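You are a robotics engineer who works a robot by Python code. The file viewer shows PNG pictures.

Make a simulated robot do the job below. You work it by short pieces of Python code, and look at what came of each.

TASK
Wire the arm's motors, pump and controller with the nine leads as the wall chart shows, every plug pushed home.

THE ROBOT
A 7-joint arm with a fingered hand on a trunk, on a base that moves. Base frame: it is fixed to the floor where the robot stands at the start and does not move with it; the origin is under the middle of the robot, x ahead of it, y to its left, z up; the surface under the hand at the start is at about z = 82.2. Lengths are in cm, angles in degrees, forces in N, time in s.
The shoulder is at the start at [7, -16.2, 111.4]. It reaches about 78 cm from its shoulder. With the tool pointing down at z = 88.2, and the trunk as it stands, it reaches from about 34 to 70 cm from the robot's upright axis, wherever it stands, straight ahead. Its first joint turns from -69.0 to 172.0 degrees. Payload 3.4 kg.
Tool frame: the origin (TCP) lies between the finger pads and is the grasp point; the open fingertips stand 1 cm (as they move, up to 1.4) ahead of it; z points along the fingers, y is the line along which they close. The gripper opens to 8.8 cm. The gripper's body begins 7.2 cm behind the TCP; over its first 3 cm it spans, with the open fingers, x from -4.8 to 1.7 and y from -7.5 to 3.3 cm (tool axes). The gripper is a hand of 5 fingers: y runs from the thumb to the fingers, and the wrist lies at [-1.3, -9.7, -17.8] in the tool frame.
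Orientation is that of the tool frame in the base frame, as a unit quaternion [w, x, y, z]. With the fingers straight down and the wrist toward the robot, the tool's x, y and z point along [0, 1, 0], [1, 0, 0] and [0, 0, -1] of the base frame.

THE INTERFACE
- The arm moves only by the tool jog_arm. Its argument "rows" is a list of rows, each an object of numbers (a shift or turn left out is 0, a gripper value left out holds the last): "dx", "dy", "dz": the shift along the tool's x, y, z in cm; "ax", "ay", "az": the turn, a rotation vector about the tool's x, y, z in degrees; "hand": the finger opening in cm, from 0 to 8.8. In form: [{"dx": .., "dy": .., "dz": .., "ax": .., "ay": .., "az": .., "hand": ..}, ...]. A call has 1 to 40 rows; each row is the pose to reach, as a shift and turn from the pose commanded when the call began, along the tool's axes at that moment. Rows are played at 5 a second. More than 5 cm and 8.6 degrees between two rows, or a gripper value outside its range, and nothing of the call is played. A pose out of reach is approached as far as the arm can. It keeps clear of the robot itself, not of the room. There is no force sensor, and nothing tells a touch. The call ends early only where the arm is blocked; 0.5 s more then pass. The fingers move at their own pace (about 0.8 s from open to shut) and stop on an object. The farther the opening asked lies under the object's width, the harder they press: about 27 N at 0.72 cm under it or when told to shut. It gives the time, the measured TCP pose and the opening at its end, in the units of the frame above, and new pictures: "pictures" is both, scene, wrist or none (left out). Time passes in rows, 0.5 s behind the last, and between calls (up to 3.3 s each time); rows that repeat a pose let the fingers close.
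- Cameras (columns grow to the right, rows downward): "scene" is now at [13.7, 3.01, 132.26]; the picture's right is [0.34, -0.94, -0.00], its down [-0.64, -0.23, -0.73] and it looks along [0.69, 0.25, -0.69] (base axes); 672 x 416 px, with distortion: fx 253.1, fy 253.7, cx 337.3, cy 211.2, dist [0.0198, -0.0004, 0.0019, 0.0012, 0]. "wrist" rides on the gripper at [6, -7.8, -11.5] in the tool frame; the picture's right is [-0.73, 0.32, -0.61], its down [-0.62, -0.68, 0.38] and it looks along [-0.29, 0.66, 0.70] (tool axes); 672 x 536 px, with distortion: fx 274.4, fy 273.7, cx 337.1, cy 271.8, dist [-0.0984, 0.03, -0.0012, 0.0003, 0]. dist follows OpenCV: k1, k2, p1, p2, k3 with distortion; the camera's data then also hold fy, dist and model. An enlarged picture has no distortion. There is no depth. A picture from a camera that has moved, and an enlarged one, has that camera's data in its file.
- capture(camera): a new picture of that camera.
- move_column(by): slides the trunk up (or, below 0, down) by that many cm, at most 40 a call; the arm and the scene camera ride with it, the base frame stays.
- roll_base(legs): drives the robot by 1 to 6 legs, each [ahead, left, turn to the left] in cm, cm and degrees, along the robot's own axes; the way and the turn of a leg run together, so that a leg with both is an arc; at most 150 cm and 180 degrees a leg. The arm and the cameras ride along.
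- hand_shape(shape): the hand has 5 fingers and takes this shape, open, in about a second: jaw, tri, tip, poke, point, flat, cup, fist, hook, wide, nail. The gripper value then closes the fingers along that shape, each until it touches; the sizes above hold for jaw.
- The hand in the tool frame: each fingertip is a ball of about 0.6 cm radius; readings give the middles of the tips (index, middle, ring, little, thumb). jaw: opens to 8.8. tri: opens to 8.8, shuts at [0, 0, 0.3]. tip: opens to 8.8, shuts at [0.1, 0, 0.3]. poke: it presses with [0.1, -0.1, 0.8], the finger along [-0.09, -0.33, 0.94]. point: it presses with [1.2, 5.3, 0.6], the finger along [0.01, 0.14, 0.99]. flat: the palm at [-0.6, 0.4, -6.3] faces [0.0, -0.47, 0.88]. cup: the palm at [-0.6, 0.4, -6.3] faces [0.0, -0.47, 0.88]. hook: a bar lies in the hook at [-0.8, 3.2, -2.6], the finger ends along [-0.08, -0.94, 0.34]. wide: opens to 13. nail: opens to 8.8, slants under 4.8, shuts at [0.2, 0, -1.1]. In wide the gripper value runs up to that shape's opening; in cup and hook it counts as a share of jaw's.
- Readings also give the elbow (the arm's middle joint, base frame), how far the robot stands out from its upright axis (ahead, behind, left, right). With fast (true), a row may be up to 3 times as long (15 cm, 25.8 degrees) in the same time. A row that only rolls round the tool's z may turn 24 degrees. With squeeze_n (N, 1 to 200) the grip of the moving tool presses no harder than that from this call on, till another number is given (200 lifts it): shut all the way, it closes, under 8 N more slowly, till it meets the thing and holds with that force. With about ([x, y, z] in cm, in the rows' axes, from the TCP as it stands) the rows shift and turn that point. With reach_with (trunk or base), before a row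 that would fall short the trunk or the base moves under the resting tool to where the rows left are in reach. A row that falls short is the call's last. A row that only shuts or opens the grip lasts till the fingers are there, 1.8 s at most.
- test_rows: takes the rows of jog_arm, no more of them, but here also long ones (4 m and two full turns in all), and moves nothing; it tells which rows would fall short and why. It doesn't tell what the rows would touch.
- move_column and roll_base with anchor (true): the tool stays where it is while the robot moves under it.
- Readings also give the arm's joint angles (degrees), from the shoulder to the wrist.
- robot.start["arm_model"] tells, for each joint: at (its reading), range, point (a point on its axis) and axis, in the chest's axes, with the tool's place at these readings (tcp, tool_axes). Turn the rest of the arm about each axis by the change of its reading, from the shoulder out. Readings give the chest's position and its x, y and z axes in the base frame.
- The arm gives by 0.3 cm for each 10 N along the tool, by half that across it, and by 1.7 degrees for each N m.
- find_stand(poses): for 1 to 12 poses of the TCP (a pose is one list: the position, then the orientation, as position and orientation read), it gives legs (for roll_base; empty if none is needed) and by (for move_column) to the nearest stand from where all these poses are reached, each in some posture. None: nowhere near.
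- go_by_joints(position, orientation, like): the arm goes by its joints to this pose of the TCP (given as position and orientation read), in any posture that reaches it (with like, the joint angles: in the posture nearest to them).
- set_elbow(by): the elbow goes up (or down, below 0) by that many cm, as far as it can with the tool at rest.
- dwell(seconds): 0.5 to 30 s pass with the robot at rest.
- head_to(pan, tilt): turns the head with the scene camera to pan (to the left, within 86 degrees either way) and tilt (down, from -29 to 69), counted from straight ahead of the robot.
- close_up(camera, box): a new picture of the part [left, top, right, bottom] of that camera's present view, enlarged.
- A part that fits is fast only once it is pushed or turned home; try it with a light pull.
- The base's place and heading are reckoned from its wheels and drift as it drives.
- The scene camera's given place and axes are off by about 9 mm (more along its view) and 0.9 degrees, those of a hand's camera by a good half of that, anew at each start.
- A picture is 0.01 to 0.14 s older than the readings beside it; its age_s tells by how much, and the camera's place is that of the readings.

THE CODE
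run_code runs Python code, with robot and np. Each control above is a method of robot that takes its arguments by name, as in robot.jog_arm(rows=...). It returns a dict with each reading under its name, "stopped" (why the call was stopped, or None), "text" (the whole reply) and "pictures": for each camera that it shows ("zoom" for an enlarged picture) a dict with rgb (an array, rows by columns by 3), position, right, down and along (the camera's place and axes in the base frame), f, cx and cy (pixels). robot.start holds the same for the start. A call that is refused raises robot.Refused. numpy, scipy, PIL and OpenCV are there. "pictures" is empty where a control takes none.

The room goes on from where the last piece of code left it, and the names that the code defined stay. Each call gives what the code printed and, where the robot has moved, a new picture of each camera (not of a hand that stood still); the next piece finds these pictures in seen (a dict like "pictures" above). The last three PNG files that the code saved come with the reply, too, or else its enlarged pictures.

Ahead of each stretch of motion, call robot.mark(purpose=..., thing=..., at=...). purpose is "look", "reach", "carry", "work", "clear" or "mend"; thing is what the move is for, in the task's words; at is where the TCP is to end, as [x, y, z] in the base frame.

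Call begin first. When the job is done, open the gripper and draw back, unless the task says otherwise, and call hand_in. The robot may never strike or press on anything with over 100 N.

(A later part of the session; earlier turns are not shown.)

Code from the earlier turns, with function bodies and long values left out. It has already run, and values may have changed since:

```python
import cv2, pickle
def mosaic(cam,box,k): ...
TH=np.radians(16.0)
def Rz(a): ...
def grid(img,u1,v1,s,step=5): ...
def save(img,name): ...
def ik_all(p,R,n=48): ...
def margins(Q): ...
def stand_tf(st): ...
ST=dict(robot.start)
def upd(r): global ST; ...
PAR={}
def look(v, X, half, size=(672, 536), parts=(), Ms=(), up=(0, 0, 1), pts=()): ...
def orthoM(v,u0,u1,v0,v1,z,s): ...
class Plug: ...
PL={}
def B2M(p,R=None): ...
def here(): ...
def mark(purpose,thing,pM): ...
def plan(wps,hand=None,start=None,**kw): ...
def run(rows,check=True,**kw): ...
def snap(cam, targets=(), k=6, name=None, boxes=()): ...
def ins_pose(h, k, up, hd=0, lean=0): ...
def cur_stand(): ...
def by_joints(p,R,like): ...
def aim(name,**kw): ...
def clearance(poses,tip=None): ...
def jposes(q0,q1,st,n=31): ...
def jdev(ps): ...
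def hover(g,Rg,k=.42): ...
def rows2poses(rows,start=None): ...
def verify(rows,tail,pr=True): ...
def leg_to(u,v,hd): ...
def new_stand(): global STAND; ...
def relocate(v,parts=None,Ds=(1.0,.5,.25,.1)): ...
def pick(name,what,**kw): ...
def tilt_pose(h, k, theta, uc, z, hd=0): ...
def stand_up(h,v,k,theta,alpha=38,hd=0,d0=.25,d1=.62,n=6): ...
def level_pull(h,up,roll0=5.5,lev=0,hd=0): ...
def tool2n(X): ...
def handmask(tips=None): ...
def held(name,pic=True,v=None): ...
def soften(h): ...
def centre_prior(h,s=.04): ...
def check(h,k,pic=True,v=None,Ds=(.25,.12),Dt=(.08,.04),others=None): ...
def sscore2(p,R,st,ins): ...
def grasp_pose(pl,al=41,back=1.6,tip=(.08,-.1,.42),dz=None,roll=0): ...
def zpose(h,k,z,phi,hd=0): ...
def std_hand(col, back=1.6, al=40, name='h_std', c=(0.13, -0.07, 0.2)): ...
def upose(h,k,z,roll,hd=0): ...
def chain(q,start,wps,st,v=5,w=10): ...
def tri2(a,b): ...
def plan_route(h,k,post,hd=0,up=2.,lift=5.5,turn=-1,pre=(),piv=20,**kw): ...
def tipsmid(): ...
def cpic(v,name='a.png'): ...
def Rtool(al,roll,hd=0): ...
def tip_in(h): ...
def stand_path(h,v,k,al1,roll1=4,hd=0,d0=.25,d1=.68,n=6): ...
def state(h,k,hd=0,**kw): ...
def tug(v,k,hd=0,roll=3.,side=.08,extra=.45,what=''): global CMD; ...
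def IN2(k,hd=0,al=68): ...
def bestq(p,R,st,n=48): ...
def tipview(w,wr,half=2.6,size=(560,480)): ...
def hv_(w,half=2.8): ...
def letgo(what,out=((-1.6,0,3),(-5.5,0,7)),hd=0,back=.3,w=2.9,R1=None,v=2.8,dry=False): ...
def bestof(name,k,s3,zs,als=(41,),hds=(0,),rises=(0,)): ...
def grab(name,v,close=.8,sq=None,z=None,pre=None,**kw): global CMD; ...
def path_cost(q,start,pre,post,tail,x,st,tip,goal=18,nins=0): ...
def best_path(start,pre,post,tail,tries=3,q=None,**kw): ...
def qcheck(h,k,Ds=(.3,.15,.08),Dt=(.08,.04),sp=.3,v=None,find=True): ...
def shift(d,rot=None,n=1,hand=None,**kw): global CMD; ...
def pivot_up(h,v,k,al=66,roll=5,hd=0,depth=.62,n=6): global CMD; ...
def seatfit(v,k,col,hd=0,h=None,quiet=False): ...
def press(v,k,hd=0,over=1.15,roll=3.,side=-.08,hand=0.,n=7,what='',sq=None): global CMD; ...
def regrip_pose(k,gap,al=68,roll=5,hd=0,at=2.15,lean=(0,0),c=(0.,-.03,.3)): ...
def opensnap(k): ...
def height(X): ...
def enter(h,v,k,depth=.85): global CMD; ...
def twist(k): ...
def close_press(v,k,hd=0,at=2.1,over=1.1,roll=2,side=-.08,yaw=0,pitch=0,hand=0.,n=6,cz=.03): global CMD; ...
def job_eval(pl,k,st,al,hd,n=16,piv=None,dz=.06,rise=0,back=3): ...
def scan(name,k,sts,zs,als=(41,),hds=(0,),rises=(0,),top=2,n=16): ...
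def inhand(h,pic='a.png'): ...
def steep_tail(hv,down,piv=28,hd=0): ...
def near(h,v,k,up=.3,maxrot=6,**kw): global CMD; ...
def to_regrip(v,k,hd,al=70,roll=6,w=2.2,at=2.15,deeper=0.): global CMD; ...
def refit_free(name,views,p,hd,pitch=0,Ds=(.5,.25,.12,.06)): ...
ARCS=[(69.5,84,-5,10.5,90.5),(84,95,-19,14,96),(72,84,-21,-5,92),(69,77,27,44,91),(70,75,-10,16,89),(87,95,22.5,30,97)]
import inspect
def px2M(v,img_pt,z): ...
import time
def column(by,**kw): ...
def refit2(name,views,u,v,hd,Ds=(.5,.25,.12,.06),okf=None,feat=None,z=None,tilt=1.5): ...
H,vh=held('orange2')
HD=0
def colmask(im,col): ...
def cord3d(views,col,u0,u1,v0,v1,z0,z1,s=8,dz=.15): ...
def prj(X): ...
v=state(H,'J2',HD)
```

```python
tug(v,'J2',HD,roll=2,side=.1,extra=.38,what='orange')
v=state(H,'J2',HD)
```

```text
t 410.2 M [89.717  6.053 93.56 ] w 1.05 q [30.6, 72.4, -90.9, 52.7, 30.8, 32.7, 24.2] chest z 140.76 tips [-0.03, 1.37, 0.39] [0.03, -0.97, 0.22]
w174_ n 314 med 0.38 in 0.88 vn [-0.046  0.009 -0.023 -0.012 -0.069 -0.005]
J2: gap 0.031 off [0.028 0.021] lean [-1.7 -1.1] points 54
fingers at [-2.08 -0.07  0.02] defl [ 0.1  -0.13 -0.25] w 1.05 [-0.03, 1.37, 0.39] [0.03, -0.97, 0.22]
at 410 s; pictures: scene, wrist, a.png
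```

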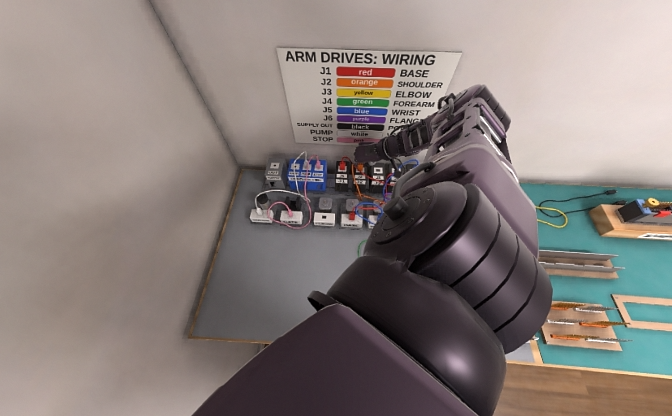

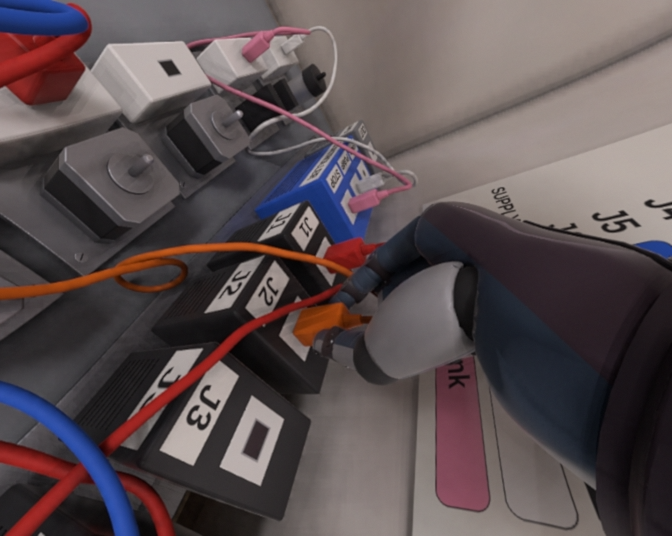

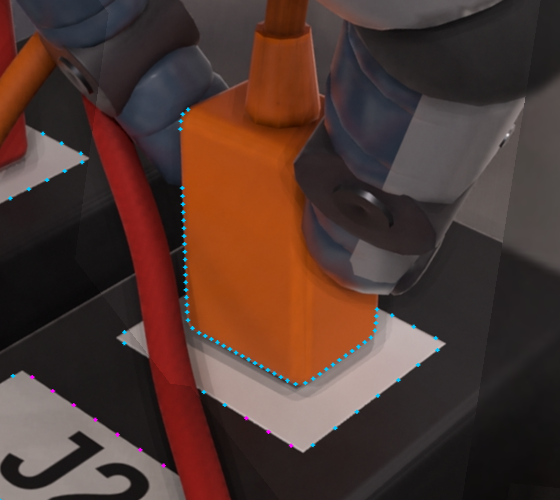

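```python
t0=time.time();st3=cur_stand()[:3]
sts=[st3,(24,-3,55),(23,-10,55),(22,-16,55),(23,-10,40),(23,-10,70),(23,-2,40),(22,-18,70)]
o1=scan('green2','FOREARM',sts,(132,136,140.8,144),als=(40,),hds=(0,),top=2);print(time.time()-t0)
o2=scan('green1','J4',sts,(132,136,140.8,144),als=(40,),hds=(0,),top=2);print(time.time()-t0)
```

```text
green2 FOREARM -29 [25.  6. 55.] 132 40 0 0 [-50.   7.  23. 107. -98.  71. 124.] [-46.  22.  76.  56. -64.  73.  17.]
green2 FOREARM 5 [24 -3 55] 136 40 0 0 [-36.   7.  13.  99.  72. -65. -49.] [ -44.   15.   62.   73.  114.  -56. -158.]
green2 FOREARM 3 [24 -3 55] 132 40 0 0 [ -39.    6.   15.  110. -110.   69.  138.] [-47.  14.  65.  83. -69.  56.  31.]
green2 FOREARM 11 [ 23 -10  55] 144 40 0 0 [ -1.  36. -60.  70. 150. -18. -83.] [-42.  56. -28.  63.  65.  48. -55.]
green2 FOREARM 7 [ 23 -10  55] 140.8 40 0 0 [ -4.  41. -58.  82. 133. -14. -65.] [-14.  72. -86.  73.  99.  69. -63.]
green2 FOREARM 15 [ 22 -16  55] 144 40 0 0 [ 20.  34. -90.  64.  22.  16.  65.] [-35.  19.  36.  72. -56.  32.  13.]
green2 FOREARM 12 [ 22 -16  55] 132 40 0 0 [ 25.  51. -88. 102. -14.  -6. 103.] [  22.   90. -116.  102.  -74.  -66.  104.]
green2 FOREARM 22 [ 23 -10  40] 144 40 0 0 [ -2.  21. -41.  66.  95. -38. -53.] [-32.  48.  -9.  68.  16.  27. -33.]
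green2 FOREARM 15 [ 23 -10  40] 140.8 40 0 0 [  37.   33. -117.   78.   56.   15.   37.] [-38.  37.  15.  78. -36.  24.   7.]
green2 FOREARM 3 [ 23 -10  70] 140.8 40 0 0 [-31.   8.  11.  84. -98.  50. 127.] [-43.   9.  64.  64. -58.  50.  12.]
green2 FOREARM -3 [ 23 -10  70] 136 40 0 0 [-36.   7.  14.  98.  76. -54. -42.] [ -49.    6.   64.   78.  120.  -47. -157.]
green2 FOREARM 14 [23 -2 40] 136 40 0 0 [ 15.  53. -86.  96. 150.  -8. -77.] [  1.  82. -92.  77.  83.  61. -57.]
green2 FOREARM 12 [23 -2 40] 140.8 40 0 0 [ -4.  41. -57.  82. 118. -25. -60.] [  3.  72. -96.  63.  82.  62. -53.]
green2 FOREARM 7 [ 22 -18  70] 144 40 0 0 [  1.  38. -60.  67.   2.  16.  77.] [-39.  10.  51.  68. -55.  36.  11.]
green2 FOREARM 4 [ 22 -18  70] 140.8 40 0 0 [ 15.  47. -87.  79.  68.  18.  26.] [-34.  69. -66.  78. 107.  72. -66.]
6.593082427978516
green1 J4 26 [25.  6. 55.] 136 40 0 0 [  24.   59. -120.   97.   76.   34.    8.] [  35.   90. -114.   78.   91.   47.  -49.]
green1 J4 18 [25.  6. 55.] 132 40 0 0 [  29.   65. -123.  108.   81.   32.    0.] [  45.   98. -116.   85.   86.   40.  -50.]
green1 J4 24 [24 -3 55] 140.8 40 0 0 [ -8.  43. -56.  83. 140. -15. -74.] [  9.  78. -73.  75.  97.  33. -64.]
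green1 J4 23 [24 -3 55] 136 40 0 0 [-13.  49. -50.  98. 108. -12. -40.] [  46.   87. -112.   86.  105.   34.  -68.]
green1 J4 29 [ 23 -10  55] 140.8 40 0 0 [ 19.  41. -89.  78.  33.  11.  53.] [-14.  59. -14.  75. -56.  -3.  58.]
green1 J4 26 [ 23 -10  55] 136 40 0 0 [-13.  33. -32.  93.  79. -31. -21.] [-23.  61.  -1.  86.  15.  -8. -12.]
green1 J4 32 [ 22 -16  55] 136 40 0 0 [ 11.  38. -61.  86.  86. -17.  -9.] [  1.  67. -30.  82. -11. -13.  23.]
green1 J4 25 [ 22 -16  55] 132 40 0 0 [ 31.  46. -90.  97.  20.  -5.  74.] [ 51.  80. -94.  90. -33. -22.  66.]
green1 J4 21 [ 23 -10  40] 136 40 0 0 [ 11.  34. -63.  88.  83. -26. -15.] [ 21.  61. -47.  82.  11. -11.  -5.]
green1 J4 20 [ 23 -10  40] 140.8 40 0 0 [  39.   28. -116.   72.   46.   14.   50.] [ 23.  55. -54.  70. -33.  -5.  38.]
green1 J4 27 [ 23 -10  70] 140.8 40 0 0 [-20.  34. -29.  81. 117. -20. -54.] [  1.  82. -77.  75. 112.  44. -62.]
green1 J4 24 [ 23 -10  70] 136 40 0 0 [ 10.  57. -84.  96.  85.  17.   5.] [ 17.  91. -94.  85. 115.  44. -64.]
green1 J4 27 [23 -2 40] 136 40 0 0 [ -0.  43. -57.  94.  93. -25. -30.] [  6.  68. -36.  81.   9.  -0.  -2.]
green1 J4 20 [23 -2 40] 132 40 0 0 [ -2.  47. -54. 105.  81. -27. -15.] [  6.  74. -36.  88.   9.  -4.   3.]
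green1 J4 26 [ 22 -18  70] 140.8 40 0 0 [ 21.  43. -89.  74.  61.  16.  37.] [-26.  52.   7.  73. -10.  -5.  11.]
green1 J4 22 [ 22 -18  70] 136 40 0 0 [-16.  22.  -9.  89.  73. -39. -21.] [-33.  53.  19.  84.  25. -12. -25.]
11.354044437408447
at 410 s; pictures: none, as the robot has not moved
```

```python
t0=time.time()
sts=[(u_,v_,h_) for u_ in (20,24) for v_ in (-8,-14,-20,-26) for h_ in (25,40,55)]
import io,contextlib
def qscan(*a,**k):
    with contextlib.redirect_stdout(io.StringIO()): o=scan(*a,**k)
    return o
def showtop(o,n=10):
    for x in sorted(o,key=lambda x:-x[0])[:n]: print(round(x[0]),np.round(x[1]),*x[2:6],x[6][1].round(),x[6][2].round())
o1=qscan('green2','FOREARM',sts,(136,140,144),als=(32,42),hds=(0,));showtop(o1,14);print(time.time()-t0)
```

```text
33 [24 -8 25] 140 42 0 0 [ 10.  26. -65.  75.  96. -35. -40.] [-20.  57. -20.  81.  -1.  16. -14.]
32 [ 20 -20  40] 140 32 0 0 [ 18.  23. -66.  72.  76. -24. -14.] [-26.  28.  12.  83. -60.  15.  17.]
31 [ 20 -20  40] 140 42 0 0 [ 20.  21. -66.  62. 108. -29. -41.] [-27.  45.  -3.  86. -54.   5.  34.]
30 [ 20 -14  25] 140 32 0 0 [ 17.  19. -67.  72.  77. -33. -25.] [-12.  42. -14.  77. -24.  15.  -9.]
29 [24 -8 25] 140 32 0 0 [  8.  28. -66.  84.  71. -30. -22.] [-24.  44.  -5.  78. -19.  23. -15.]
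29 [ 20 -14  25] 140 42 0 0 [ 19.  17. -67.  61. 100. -38. -42.] [ -4.  55. -34.  79.  -4.   9.  -9.]
28 [20 -8 25] 136 42 0 0 [ 14.  31. -64.  82.  93. -39. -32.] [-13.  65. -28.  83.   7.  14. -13.]
28 [20 -8 25] 140 32 0 0 [ 12.  28. -65.  79.  81. -32. -30.] [-14.  48. -15.  70.  -8.  24. -19.]
28 [20 -8 25] 140 42 0 0 [ 15.  26. -65.  69. 102. -39. -45.] [ -4.  61. -40.  72.  17.  20. -23.]
27 [ 20 -20  25] 136 42 0 0 [ 35.  14. -89.  65. 111. -26. -31.] [ 14.  63. -59.  93. -53. -11.  52.]
27 [ 20 -26  40] 136 42 0 0 [ 25.  16. -66.  64.  95. -30. -22.] [ -9.  65. -39.  99. -49. -21.  52.]
27 [ 24 -26  40] 140 42 0 0 [  41.   10. -112.   54.   14.   14.   90.] [  39.   65. -113.   96.  -58.  -49.   81.]
27 [ 20 -26  25] 136 32 0 0 [ 36.   4. -88.  60.  83. -25.  -8.] [ 22.  55. -71.  93. -57. -26.  49.]
27 [ 20 -26  40] 140 42 0 0 [ 26.  10. -66.  47. 112. -31. -44.] [ -9.  57. -37.  89. -62. -17.  59.]
19.922484636306763
at 410 s; pictures: none, as the robot has not moved
```

```python
t0=time.time()
sts=[(24,-8,25),(20,-20,40),(22,-17,40),(20,-14,25),(23,-12,32),(22,-20,47),(23,-14,40)]
sav=PL['green1']
res={}
for s3 in sts:
    a=qscan('green2','FOREARM',[s3],(138,140.8,143),als=(36,42),hds=(0,));a=max(a,key=lambda x:x[0]);out=[round(a[0]),a[2],a[3]]
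    for (u_,v_,h_) in ((41.2,9.4,169),(43,6.5,150)):
        PL['green1']=Plug('g_try','green',[u_,v_,82.91],Rz(np.radians(h_)))
        b_=qscan('green1','J4',[s3],(132,136,140.8),als=(32,41),hds=(0,));b_=max(b_,key=lambda x:x[0]);out+=['|',round(b_[0]),b_[2],b_[3]]
    print(s3,*out)
PL['green1']=sav;print(time.time()-t0)
```

```text
(24, -8, 25) 33 140.8 42 | 26 136 32 | 27 136 32
(20, -20, 40) 32 140.8 42 | 13 132 32 | 28 132 32
(22, -17, 40) 27 140.8 36 | 31 136 32 | 31 136 32
(20, -14, 25) 30 138 42 | 8 132 32 | 8 132 32
(23, -12, 32) 31 143 36 | 29 136 32 | 29 136 32
(22, -20, 47) 25 143 36 | 34 136 32 | 32 136 32
(23, -14, 40) 25 143 42 | 31 136 41 | 27 136 32
19.56961750984192
at 410 s; pictures: none, as the robot has not moved
```

```python
print({k:v_ for k,v_ in ST.items() if k not in('pictures','text')})
print(robot.start['text'][:1500])
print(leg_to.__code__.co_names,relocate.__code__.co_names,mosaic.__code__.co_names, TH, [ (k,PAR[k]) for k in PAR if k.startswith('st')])
```

```text
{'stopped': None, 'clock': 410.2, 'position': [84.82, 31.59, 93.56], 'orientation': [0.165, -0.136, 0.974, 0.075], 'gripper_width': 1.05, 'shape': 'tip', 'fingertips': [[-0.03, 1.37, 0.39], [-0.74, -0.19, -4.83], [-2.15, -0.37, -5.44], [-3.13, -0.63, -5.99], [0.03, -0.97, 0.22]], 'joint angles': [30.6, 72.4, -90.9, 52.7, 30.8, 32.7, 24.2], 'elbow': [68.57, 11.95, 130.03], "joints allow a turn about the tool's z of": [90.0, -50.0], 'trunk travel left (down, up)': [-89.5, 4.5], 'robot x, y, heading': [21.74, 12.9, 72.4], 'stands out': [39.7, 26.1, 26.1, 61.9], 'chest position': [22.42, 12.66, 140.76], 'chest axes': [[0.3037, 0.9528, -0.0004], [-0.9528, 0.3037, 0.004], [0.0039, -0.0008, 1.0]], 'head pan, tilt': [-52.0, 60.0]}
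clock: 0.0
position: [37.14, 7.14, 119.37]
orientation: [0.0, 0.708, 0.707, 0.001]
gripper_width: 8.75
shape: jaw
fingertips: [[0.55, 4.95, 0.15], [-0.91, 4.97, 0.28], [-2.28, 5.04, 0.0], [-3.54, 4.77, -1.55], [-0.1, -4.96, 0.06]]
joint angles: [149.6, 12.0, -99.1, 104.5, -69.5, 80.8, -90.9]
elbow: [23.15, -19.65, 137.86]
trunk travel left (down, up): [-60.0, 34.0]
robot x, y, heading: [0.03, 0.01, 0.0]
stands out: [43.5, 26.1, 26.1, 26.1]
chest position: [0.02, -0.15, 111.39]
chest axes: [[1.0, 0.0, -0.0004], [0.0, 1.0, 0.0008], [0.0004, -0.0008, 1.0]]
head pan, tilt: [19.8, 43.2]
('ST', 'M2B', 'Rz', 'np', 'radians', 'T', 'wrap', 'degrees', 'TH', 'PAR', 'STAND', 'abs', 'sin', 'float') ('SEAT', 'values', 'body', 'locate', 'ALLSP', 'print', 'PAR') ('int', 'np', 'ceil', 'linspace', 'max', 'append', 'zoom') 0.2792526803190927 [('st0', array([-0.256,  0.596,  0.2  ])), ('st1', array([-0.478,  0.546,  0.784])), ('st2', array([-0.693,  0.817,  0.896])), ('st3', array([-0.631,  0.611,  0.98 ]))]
at 410 s; pictures: none, as the robot has not moved
```

```python
letgo('orange plug in J2',out=((-.5,0,3),(-1.2,0,6.5),(-5,0,10)),hd=0,w=2.9)
S4=(23,-12,32,cur_stand()[3])
o=qscan('green2','FOREARM',[S4[:3]],(S4[3],),als=(34,37,40,43),hds=(0,));showtop(o,4)
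```

```text
margin 38.0 [ 35.  95. -90.  91.  39.  17.  14.] every row is in reach
t 413.1 M [ 84.68    6.127 103.62 ] w 2.93 q [33.4, 95.2, -88.1, 90.5, 39.0, 17.4, 14.1] chest z 140.74 tips [0.0, 2.16, 0.48] [0.02, -2.1, 0.16]
29 [ 23 -12  32] 140.74 37 0 0 [ 11.  26. -66.  75.  88. -27. -31.] [-28.  42.  -1.  81. -26.  17.  -4.]
29 [ 23 -12  32] 140.74 43 0 0 [ 12.  24. -66.  69. 104. -31. -43.] [-27.  50.  -8.  82. -18.  13.  -0.]
29 [ 23 -12  32] 140.74 40 0 0 [ 12.  25. -66.  72.  96. -29. -38.] [-28.  46.  -4.  82. -23.  15.  -1.]
28 [ 23 -12  32] 140.74 34 0 0 [ 10.  26. -66.  78.  79. -26. -24.] [-28.  38.   3.  80. -29.  19.  -6.]
at 413 s; pictures: scene, wrist
```

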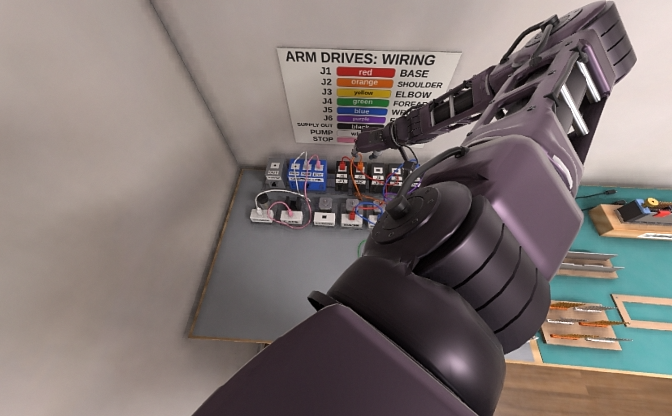

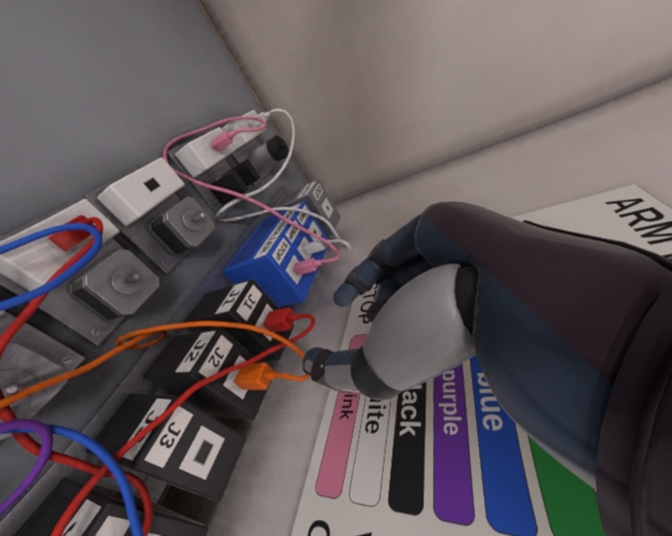

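```python
def to_cur(pose,sf):
    Rf,of=stand_tf(sf);Rc,oc=stand_tf(cur_stand());return oc+Rc@Rf.T@(pose[0]-of),Rc@Rf.T@pose[1]
g,Rg=grasp_pose(PL['green2'],al=40,back=1.7,tip=(.08,-.06,.3));g[2]=83.2
p=hover(g,Rg,.33);pc,Rc_=to_cur((p,Rg),S4);print(p,pc)
st=cur_stand();Rs,o=stand_tf(st);Q,E=ik_all(Rs.T@(pc-o),Rs.T@Rc_,144)
for like in ([12,25,-66,72,96,-29,-38],[12,35,-66,85,86,-29,-28],[25,35,-86,85,86,-29,-28]):
    i=np.abs(Q-like).sum(1).argmin();ps=jposes(np.array(ST['joint angles']),Q[i],st);c=clearance(ps);print(Q[i].round(),margins(Q[i:i+1]).round(),'clear',c.min().round(1),'dev,len,sink',np.round(jdev(ps),1),[x[0].round().tolist() for x in ps[::max(1,len(ps)//6)]])
print(leg_to(*S4[:3]))
```

```text
[42.678  2.037 87.98 ] [36.842 26.949 87.98 ]
[ 11.  35. -66.  90.  86. -29. -22.] [52.] clear 1.0 dev,len,sink [ 9.5 58.9  2.3] [[85.0, 6.0, 104.0], [81.0, 11.0, 98.0], [75.0, 15.0, 93.0], [67.0, 19.0, 89.0], [57.0, 22.0, 86.0], [47.0, 25.0, 86.0], [37.0, 27.0, 88.0]]
[ 11.  35. -66.  90.  86. -29. -22.] [52.] clear 1.0 dev,len,sink [ 9.5 58.9  2.3] [[85.0, 6.0, 104.0], [81.0, 11.0, 98.0], [75.0, 15.0, 93.0], [67.0, 19.0, 89.0], [57.0, 22.0, 86.0], [47.0, 25.0, 86.0], [37.0, 27.0, 88.0]]
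[ 22.  38. -84.  90.  96. -17. -22.] [54.] clear 1.5 dev,len,sink [ 9.  58.4  1.9] [[85.0, 6.0, 104.0], [80.0, 11.0, 98.0], [74.0, 15.0, 93.0], [67.0, 19.0, 89.0], [57.0, 22.0, 87.0], [47.0, 25.0, 86.0], [37.0, 27.0, 88.0]]
[-13.627255172291788, -12.896962932502355, -23.42012701707688]
at 413 s; pictures: none, as the robot has not moved
```

```python
p=hover(g,Rg,.33)+[0,0,2.2];pc,Rc_=to_cur((p,Rg),S4)
Q,E=ik_all(Rs.T@(pc-o),Rs.T@Rc_,144);i=np.abs(Q-[16,40,-74,97,86,-26,-18]).sum(1).argmin();ps=jposes(np.array(ST['joint angles']),Q[i],st);c=clearance(ps);print(Q[i].round(),c.round(1))
assert c.min()>2
mark('reach','green lead plug for FOREARM',p);by_joints(pc,Rc_,Q[i])
leg=leg_to(*S4[:3]);r=robot.roll_base(legs=[leg]);upd(r);print(r['stopped']);new_stand();print(cur_stand())
```

```text
[ 17.  39. -74.  96.  82. -24. -12.] [ 6.8  5.7 10.1  9.   7.9  7.4  6.4  5.4  4.4  7.8  3.6  3.6  2.9  6.6  5.9  5.3  4.8  4.3  3.9  3.6  3.3  3.2  3.1  3.1  3.2  3.4  3.7  4.   4.5  5.   5.7]
t 415.2 M [36.819 26.931 90.24 ] w 2.93 q [16.3, 39.3, -73.8, 95.7, 82.1, -24.2, -11.8] chest z 140.99 tips [0.0, 2.16, 0.48] [0.02, -2.1, 0.16]
None
(np.float64(23.229203665137614), np.float64(-12.300173910784512), np.float64(31.22012701707686), np.float64(140.99))
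at 418 s; pictures: scene, wrist
```

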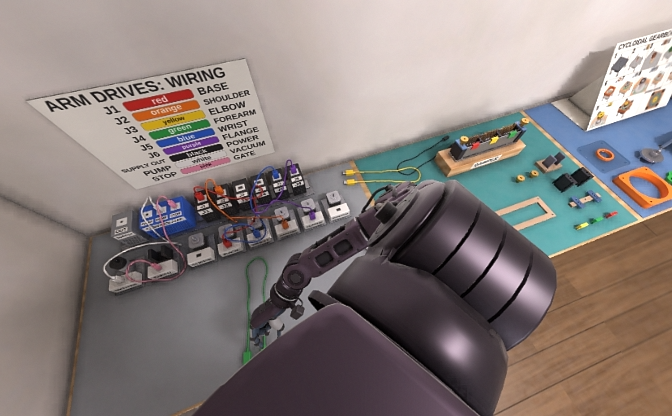

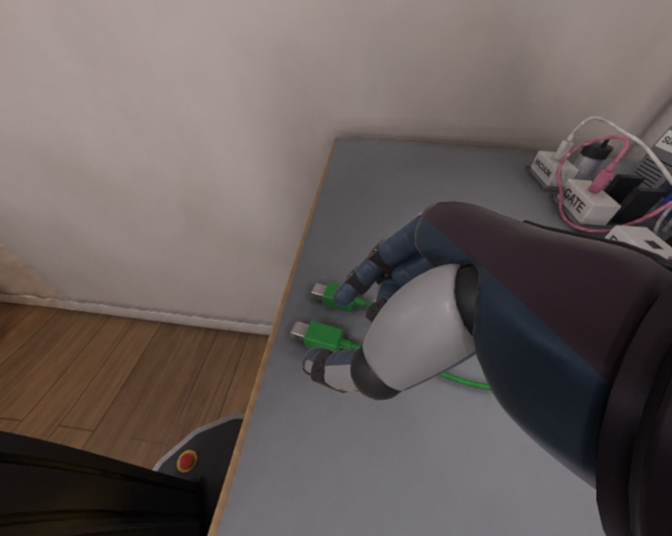

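```python
vs=snap('scene');vs['pics']+=mosaic('scene',(100,150,370,300),4)
Ms=relocate(vs);print(cur_stand(),here()[0])
vs['pics']+=mosaic('scene',(330,100,560,220),5)
im=orthoM(vs,60,98,-95,-20,82.7,12);save(grid(im,98,-20,12),'b.png')
save(look(vs,np.array([80,-14,88.]),22,(900,700),Ms=Ms),'c.png')
```

```text
s175_ n 1131 med 0.07 in 0.98 vn [-0.     0.001 -0.036  0.06   0.005 -0.001]
stand [-0.723  0.803  1.01 ]
(np.float64(23.130315836218845), np.float64(-12.120269661116073), np.float64(31.190350727505763), np.float64(140.99)) [43.003  1.429 90.1  ]
at 418 s; pictures: b.png, c.png
```

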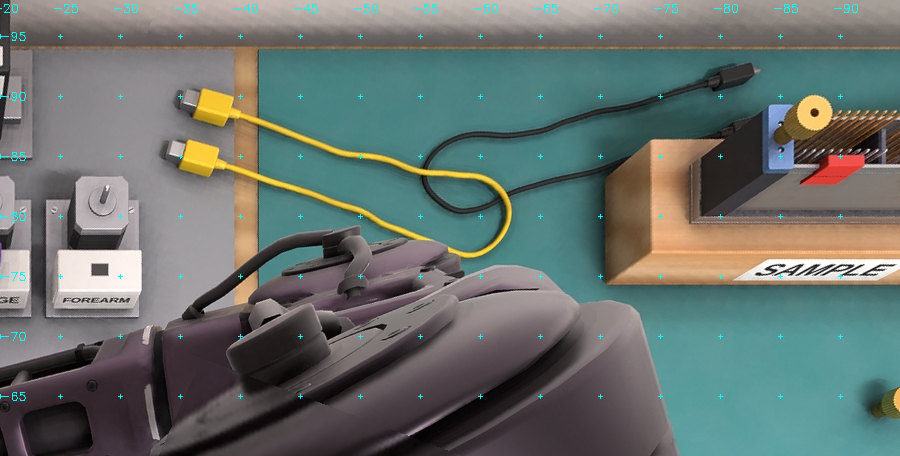

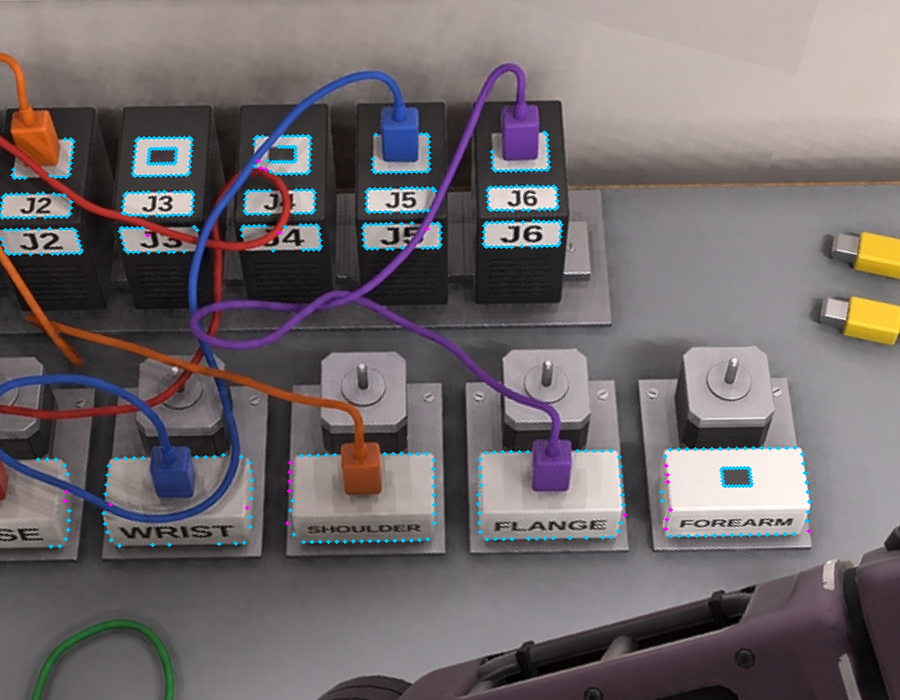

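```python
vsR=vs
va=aim('green2')
g,Rg=grasp_pose(PL['green2'],al=40,back=1.7,tip=(.08,-.06,.3));print(g,here()[0])
```

```text
green2 at [40.337  4.946 82.885] heading 169.1 pitch 0.0 roll -0.7 n 65 med 0.16 in 1.00
[42.268  4.636 83.112] [43.003  1.429 90.1  ]
at 418 s; pictures: a.png
```

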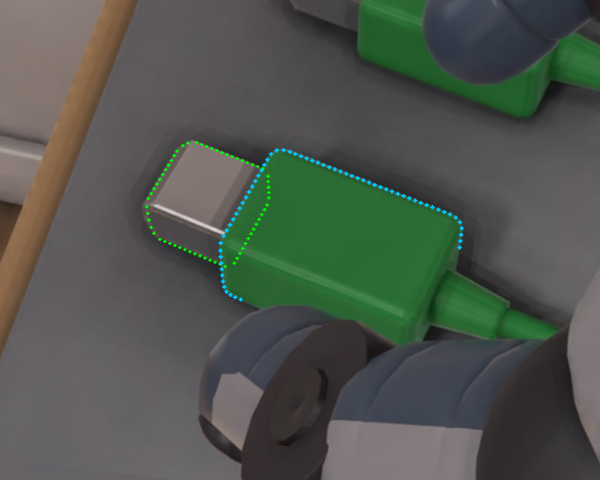

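```python
mark('reach','green lead plug for FOREARM',g)
g,Rg=grab('green2',va,close=.7,sq=17,z=83.18,al=40,back=1.7,tip=(.08,-.06,.3))
H,vh=held('green2');p_,Rp=H.local();print('fingers',Rp.T@(tipsmid()-p_))
```

```text
t 420.8 M [42.156  4.606 83.27 ] w 1.38 q [13.4, 24.7, -68.6, 71.4, 98.9, -28.1, -39.0] chest z 140.99 tips [0.29, 1.01, 0.18] [0.02, -1.39, 0.18]
in hand: pinch [ 0.085 -0.223  0.38 ] tip [ 2.257 -0.429  2.214] axis [ 0.762 -0.072  0.643] alpha 40.2 wide [-0.097 -0.995  0.002] sd [0.012 0.017 0.027 0.905 0.646 0.686]
w177_ n 50 med 0.10 in 1.00 vn [0. 0. 0. 0. 0. 0.]
fingers [-1.678 -0.04   0.196]
at 421 s; pictures: scene, wrist, a.png
```

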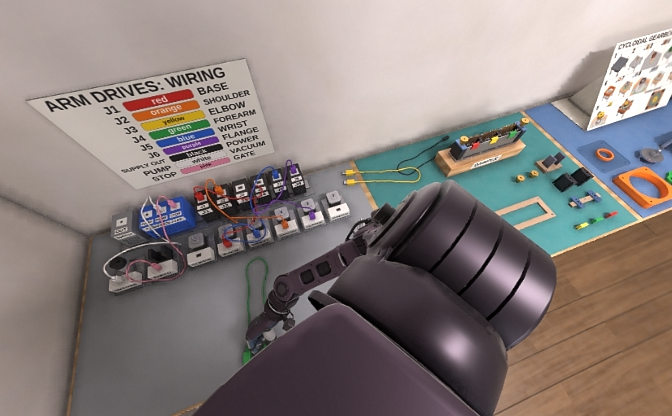

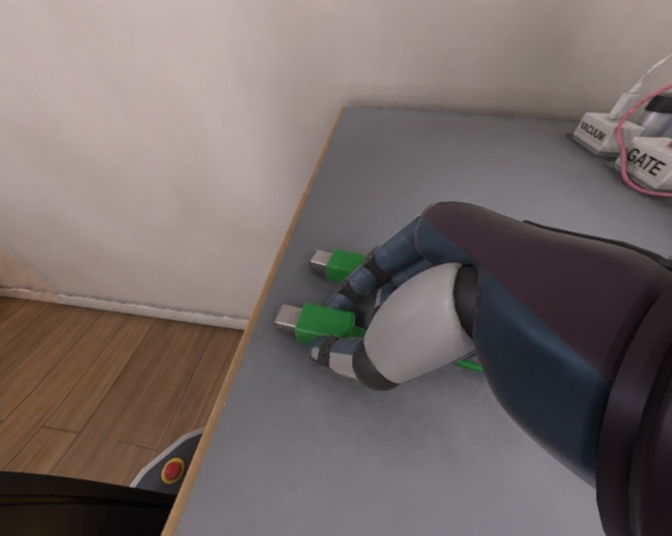

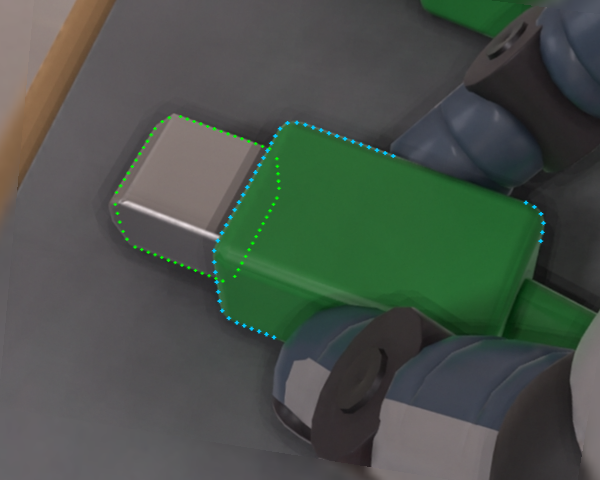

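```python
HD=0
hv=ins_pose(H,'FOREARM',1.6,HD,lean=1);tail=steep_tail(hv,4.1,30,HD)
t,R=here();print(hv[0])
b=best_path((t,R),[(t+[.5,-.5,4],R)],[(hv[0]+[-3,1,1.6],hv[1]),hv],tail,tip=tip_in(H),nins=3,tries=2)
rows=plan(b[4],v=3.2,w=7);ok=verify(rows,tail);print(len(rows));print(clearance(rows2poses(rows)+tail[:6],tip_in(H)).round(1))
```

```text
[ 73.832 -27.489  90.412]
9.0 32 3.2 [-26.  42.  -3.  80. -25.  16.   2.] [[43.0, 4.0, 87.0], [52.0, -6.0, 91.0], [61.0, -16.0, 92.0], [71.0, -26.0, 92.0], [74.0, -27.0, 90.0]]
   [ 14.  26. -70.  74.  97. -28. -36.]
   [ 16.  42. -72.  97.  65. -23.  -5.]
   [  5.  53. -60. 109.  37. -25.   4.]
   [-12.  60. -43. 112.  14. -20.   8.]
   [-30.  55. -19. 105.  -7.  -8.   6.]
   [-31.  43.  -3.  87. -18.  12.  -4.]
   [-20.  48. -15.  72. -17.  19.   4.]
   [-22.  75. -31.  91.  -5.  19.  27.]
end [-26.  44.  -5.  80. -18.  16.  -4.] margin 32.0 max step 7.0
every row is in reach
18
[-0.2  2.4  3.5  4.1  4.5  4.8  5.1  5.2  5.4  5.5  5.5  5.4  5.3  5.2  4.2  1.8  1.8  1.5 -0.9 -0.9 -0.8 -0.7 -0.5 -1.8]
at 421 s; pictures: scene, wrist
```

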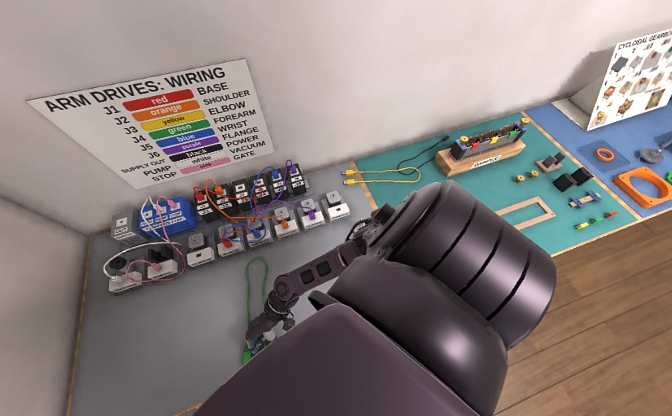

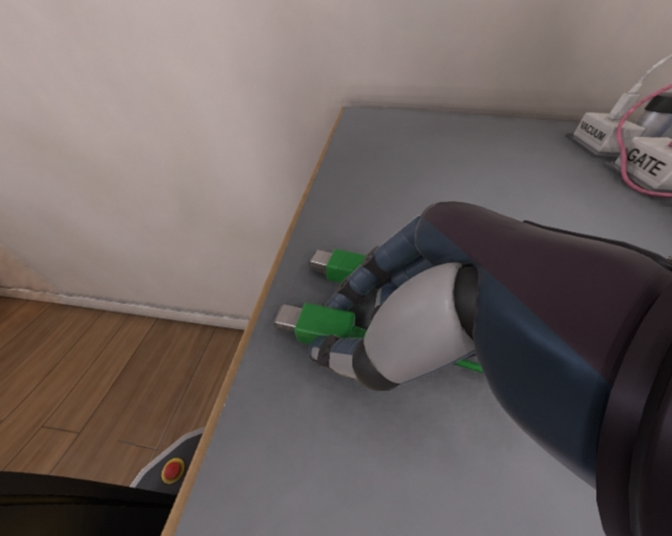

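```python
mark('carry','green lead to FOREARM',hv[0]);run(rows);CMD=hv
v=qcheck(H,'FOREARM');cpic(v)
```

```text
t 424.8 M [ 73.784 -27.407  90.57 ] w 1.25 q [-27.1, 43.0, -3.4, 81.2, -20.8, 15.1, -1.5] chest z 140.94 tips [0.03, 1.1, 0.3] [-0.06, -1.27, 0.14]
w178_ n 118 med 0.20 in 0.92 vn [-0.051  0.061  0.041  0.062  0.026 -0.054]
good 95 of 97 alpha 39.7 fingers at [-1.75 -0.05  0.12] w 1.25
tip - FOREARM [-0.002  0.277  1.881] lean (tip towards u,v) deg [-1.   2.1] twist -4.4
at 426 s; pictures: scene, wrist, a.png
```

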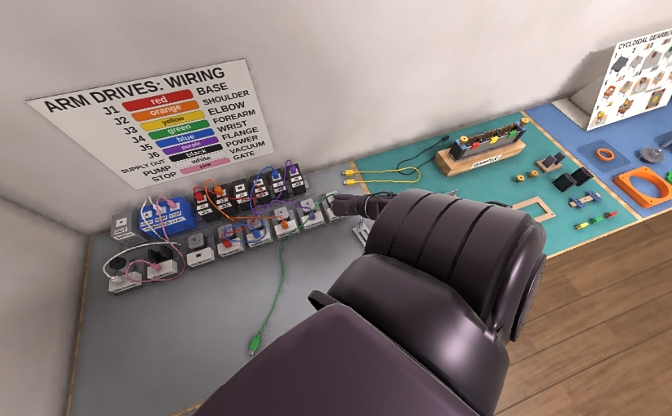

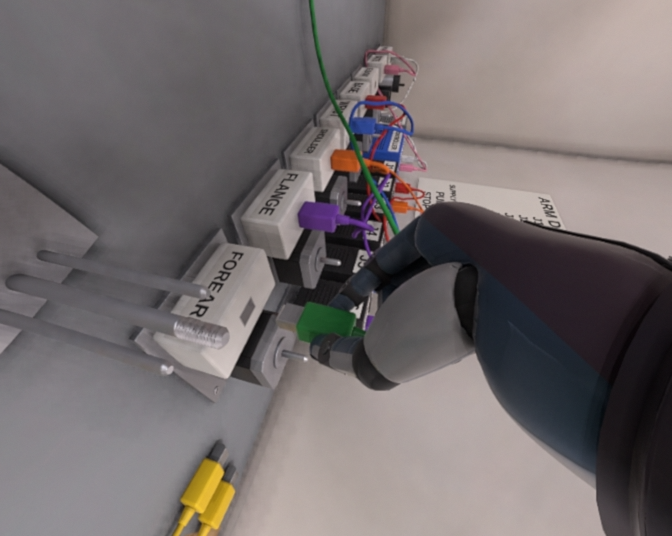

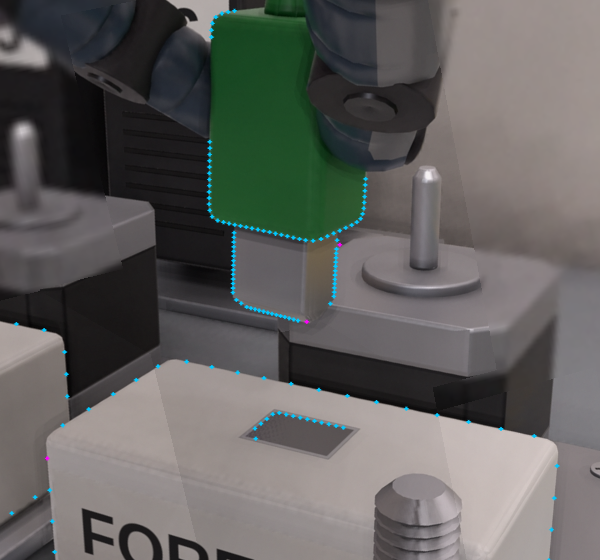

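```python
def ray(v,px):
    pic=v['pics'][0];K=np.array([[pic['f'],0,pic['cx']],[0,pic.get('fy',pic['f']),pic['cy']],[0,0,1]])
    x=cv2.undistortPoints(np.array([[px]],float),K,np.array(pic['dist'],float))[0,0]
    d=np.array(pic['right'])*x[0]+np.array(pic['down'])*x[1]+np.array(pic['along']);o=np.array(pic['position'])
    a=B2M(o);b=B2M(o+d);a=a[0] if isinstance(a,tuple) else a;b=b[0] if isinstance(b,tuple) else b
    return a,b-a
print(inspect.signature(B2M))
for base,top in (((42,256),(208,293)),((12,283),(226,338))):
    o,d=ray(v,base)
    for zb in (82.6,83.2):
        P=o+d*(zb-o[2])/d[2];o2,d2=ray(v,top);s_=((P-o2)[:2]@d2[:2])/(d2[:2]@d2[:2]);T=o2+d2*s_;print(P.round(1),T.round(1))
print('cam',o.round(1))
im=orthoM(vsR,36,76,-50,-20,82.7,14);save(grid(im,76,-20,14),'b.png')
vs=snap('scene');vs['pics']+=mosaic('scene',(320,170,440,280),6)
save(look(vs,np.array([63,-34,87.]),14,(800,640)),'c.png')
```

```text
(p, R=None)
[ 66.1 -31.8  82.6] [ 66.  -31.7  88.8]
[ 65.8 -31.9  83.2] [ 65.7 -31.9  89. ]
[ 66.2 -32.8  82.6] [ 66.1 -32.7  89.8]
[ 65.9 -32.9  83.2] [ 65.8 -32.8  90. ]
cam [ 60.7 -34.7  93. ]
at 426 s; pictures: b.png, c.png
```

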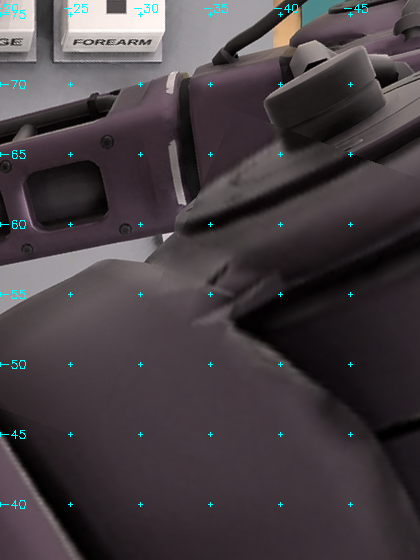

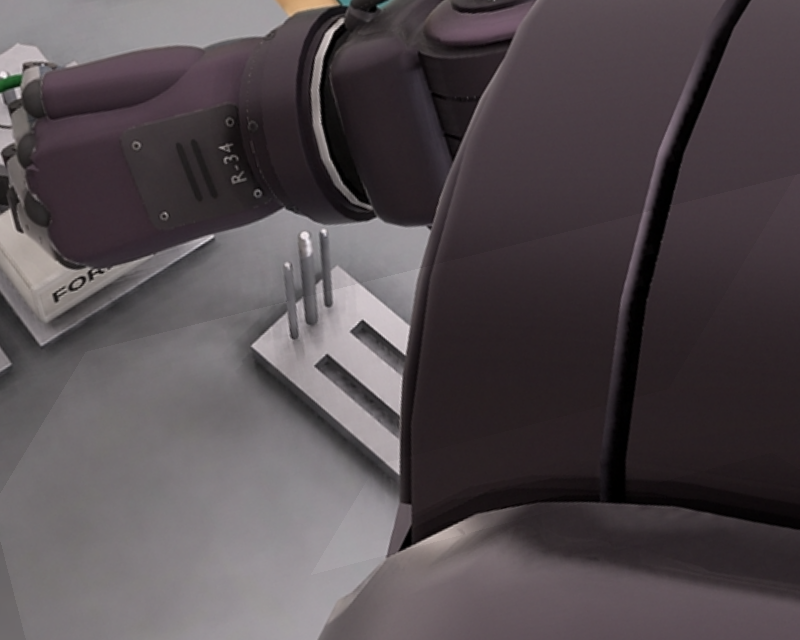

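```python
ARCS.append((65,67,-35,-31,90.2))
near(H,v,'FOREARM',up=.35,maxrot=6)
v=qcheck(H,'FOREARM');cpic(v)
```

```text
t 426.8 M [ 73.578 -27.773  88.99 ] w 1.25 q [-24.3, 42.7, -5.3, 75.3, -22.8, 20.5, -4.2] chest z 140.94 tips [0.03, 1.1, 0.3] [-0.06, -1.27, 0.14]
w180_ n 94 med 0.38 in 0.87 vn [ 0.     0.097  0.03   0.009 -0.01  -0.044]
good 62 of 78 alpha 40.0 fingers at [-1.75 -0.05  0.12] w 1.25
tip - FOREARM [-0.002 -0.052  0.353] lean (tip towards u,v) deg [0.2 0. ] twist -0.8
at 427 s; pictures: scene, wrist, a.png
```

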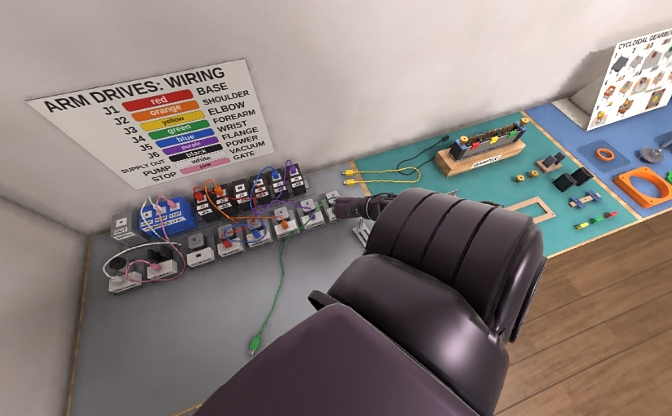

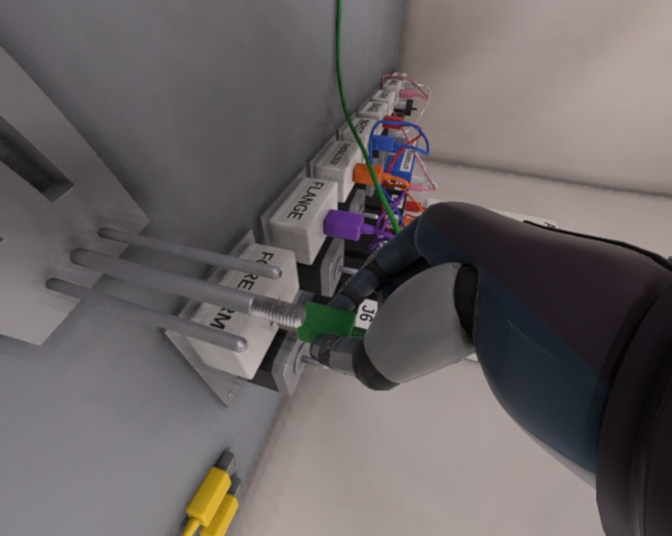

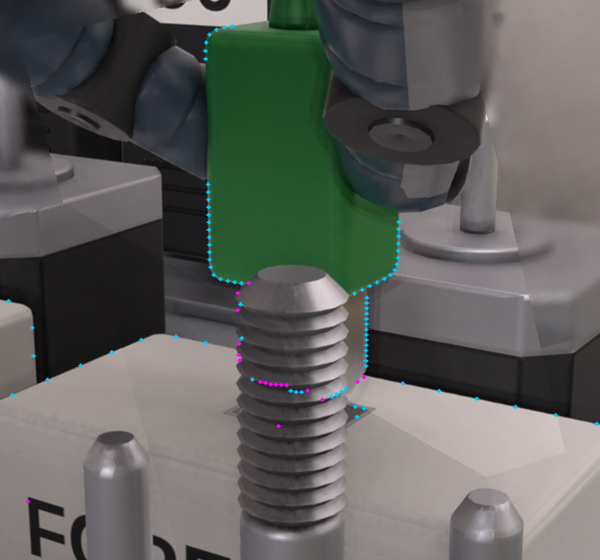

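```python
enter(H,v,'FOREARM',.88)
v=state(H,'FOREARM',HD)
```

```text
t 428.1 M [ 73.642 -27.531  88.03 ] w 1.24 q [-22.0, 41.0, -5.9, 71.5, -23.3, 22.5, -5.4] chest z 140.92 tips [0.03, 1.1, 0.3] [-0.23, -1.3, 0.19]
w181_ n 85 med 0.28 in 0.93 vn [-0.074  0.029  0.007 -0.051 -0.01  -0.07 ]
FOREARM: gap 0.622 off [0.006 0.058] lean [-0.2 -2.6] points 35
fingers at [-1.67 -0.01  0.08] defl [-0.01  0.11  0.12] w 1.24 [0.03, 1.1, 0.3] [-0.23, -1.3, 0.19]
at 428 s; pictures: scene, wrist, a.png
```

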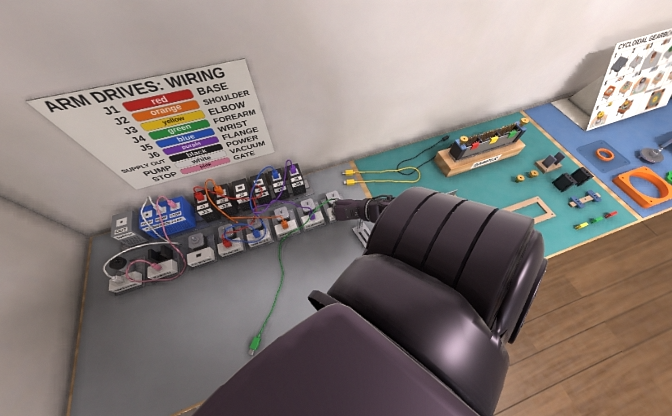

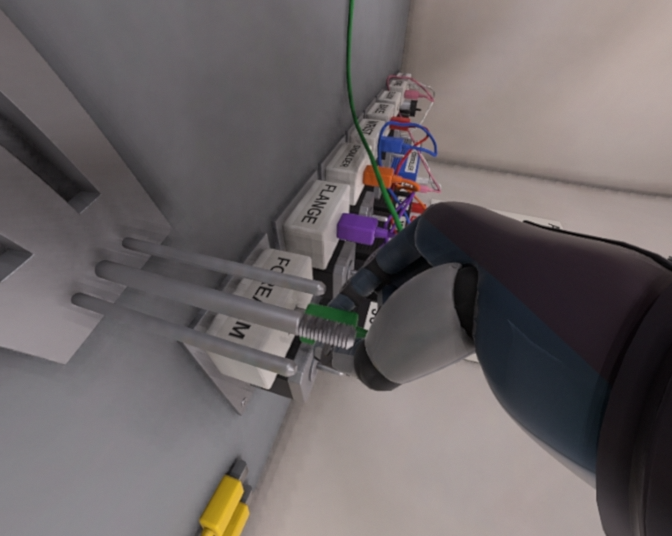

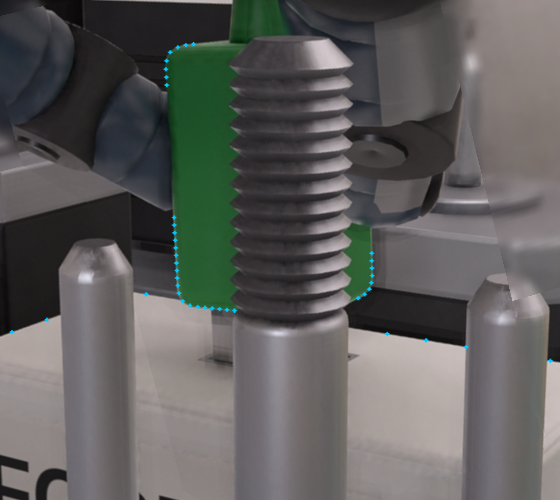

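```python
to_regrip(v,'FOREARM',HD,w=2.8,deeper=.25)
v=state(H,'FOREARM',HD,v=opensnap('FOREARM'))
```

```text
t 431.2 M [ 73.953 -27.846  88.43 ] w 2.78 q [-1.1, 61.9, -42.6, 66.4, -21.8, 29.3, 36.6] chest z 140.91 tips [-0.02, 1.94, 0.31] [-0.02, -2.12, 0.35]
w182_ n 101 med 0.27 in 0.96 vn [-0.002  0.203  0.029  0.029 -0.013 -0.069]
FOREARM: gap 0.582 off [0.152 0.097] lean [-5.5 -3.9] points 73
fingers at [-1.92  0.2   0.27] defl [ 0.08  0.01 -0.09] w 2.78 [-0.02, 1.94, 0.31] [-0.02, -2.12, 0.35]
at 432 s; pictures: scene, wrist, a.png
```

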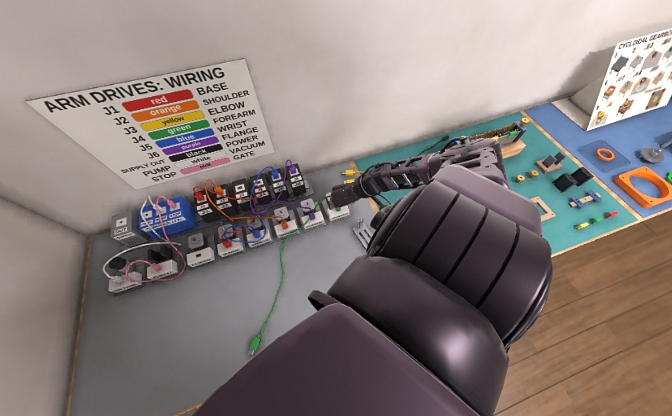

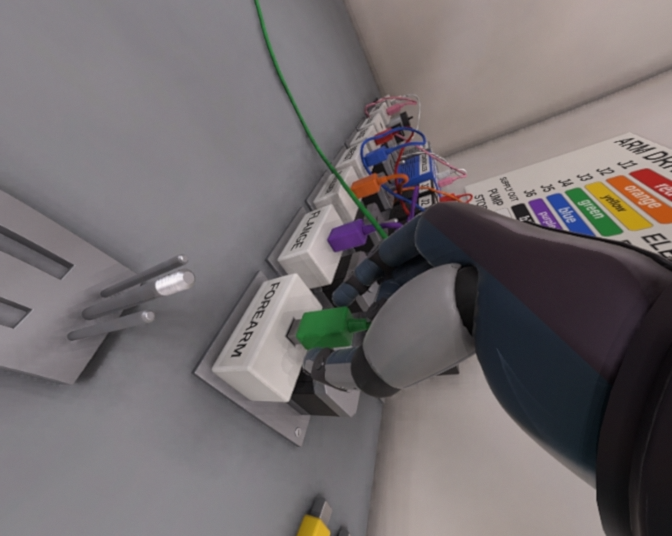

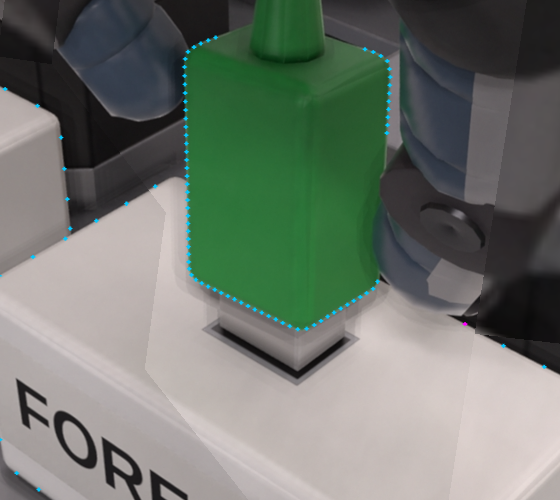

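```python
close_press(v,'FOREARM',HD,over=1.2,side=-.1,cz=0)
v=state(H,'FOREARM',HD)
```

```text
t 434.8 M [ 73.767 -27.977  87.56 ] w 0.95 q [-0.3, 58.8, -41.3, 60.4, -21.1, 34.1, 34.2] chest z 140.9 tips [-0.08, 1.28, 0.39] [-0.21, -0.94, 0.22]
w183_ n 100 med 0.26 in 0.99 vn [-0.051  0.041  0.038  0.028 -0.016  0.   ]
FOREARM: gap -0.011 off [0.079 0.047] lean [-4.  -0.4] points 43
fingers at [-1.76  0.05  0.19] defl [-0.15 -0.19  0.77] w 0.95 [-0.08, 1.28, 0.39] [-0.21, -0.94, 0.22]
at 435 s; pictures: scene, wrist, a.png
```

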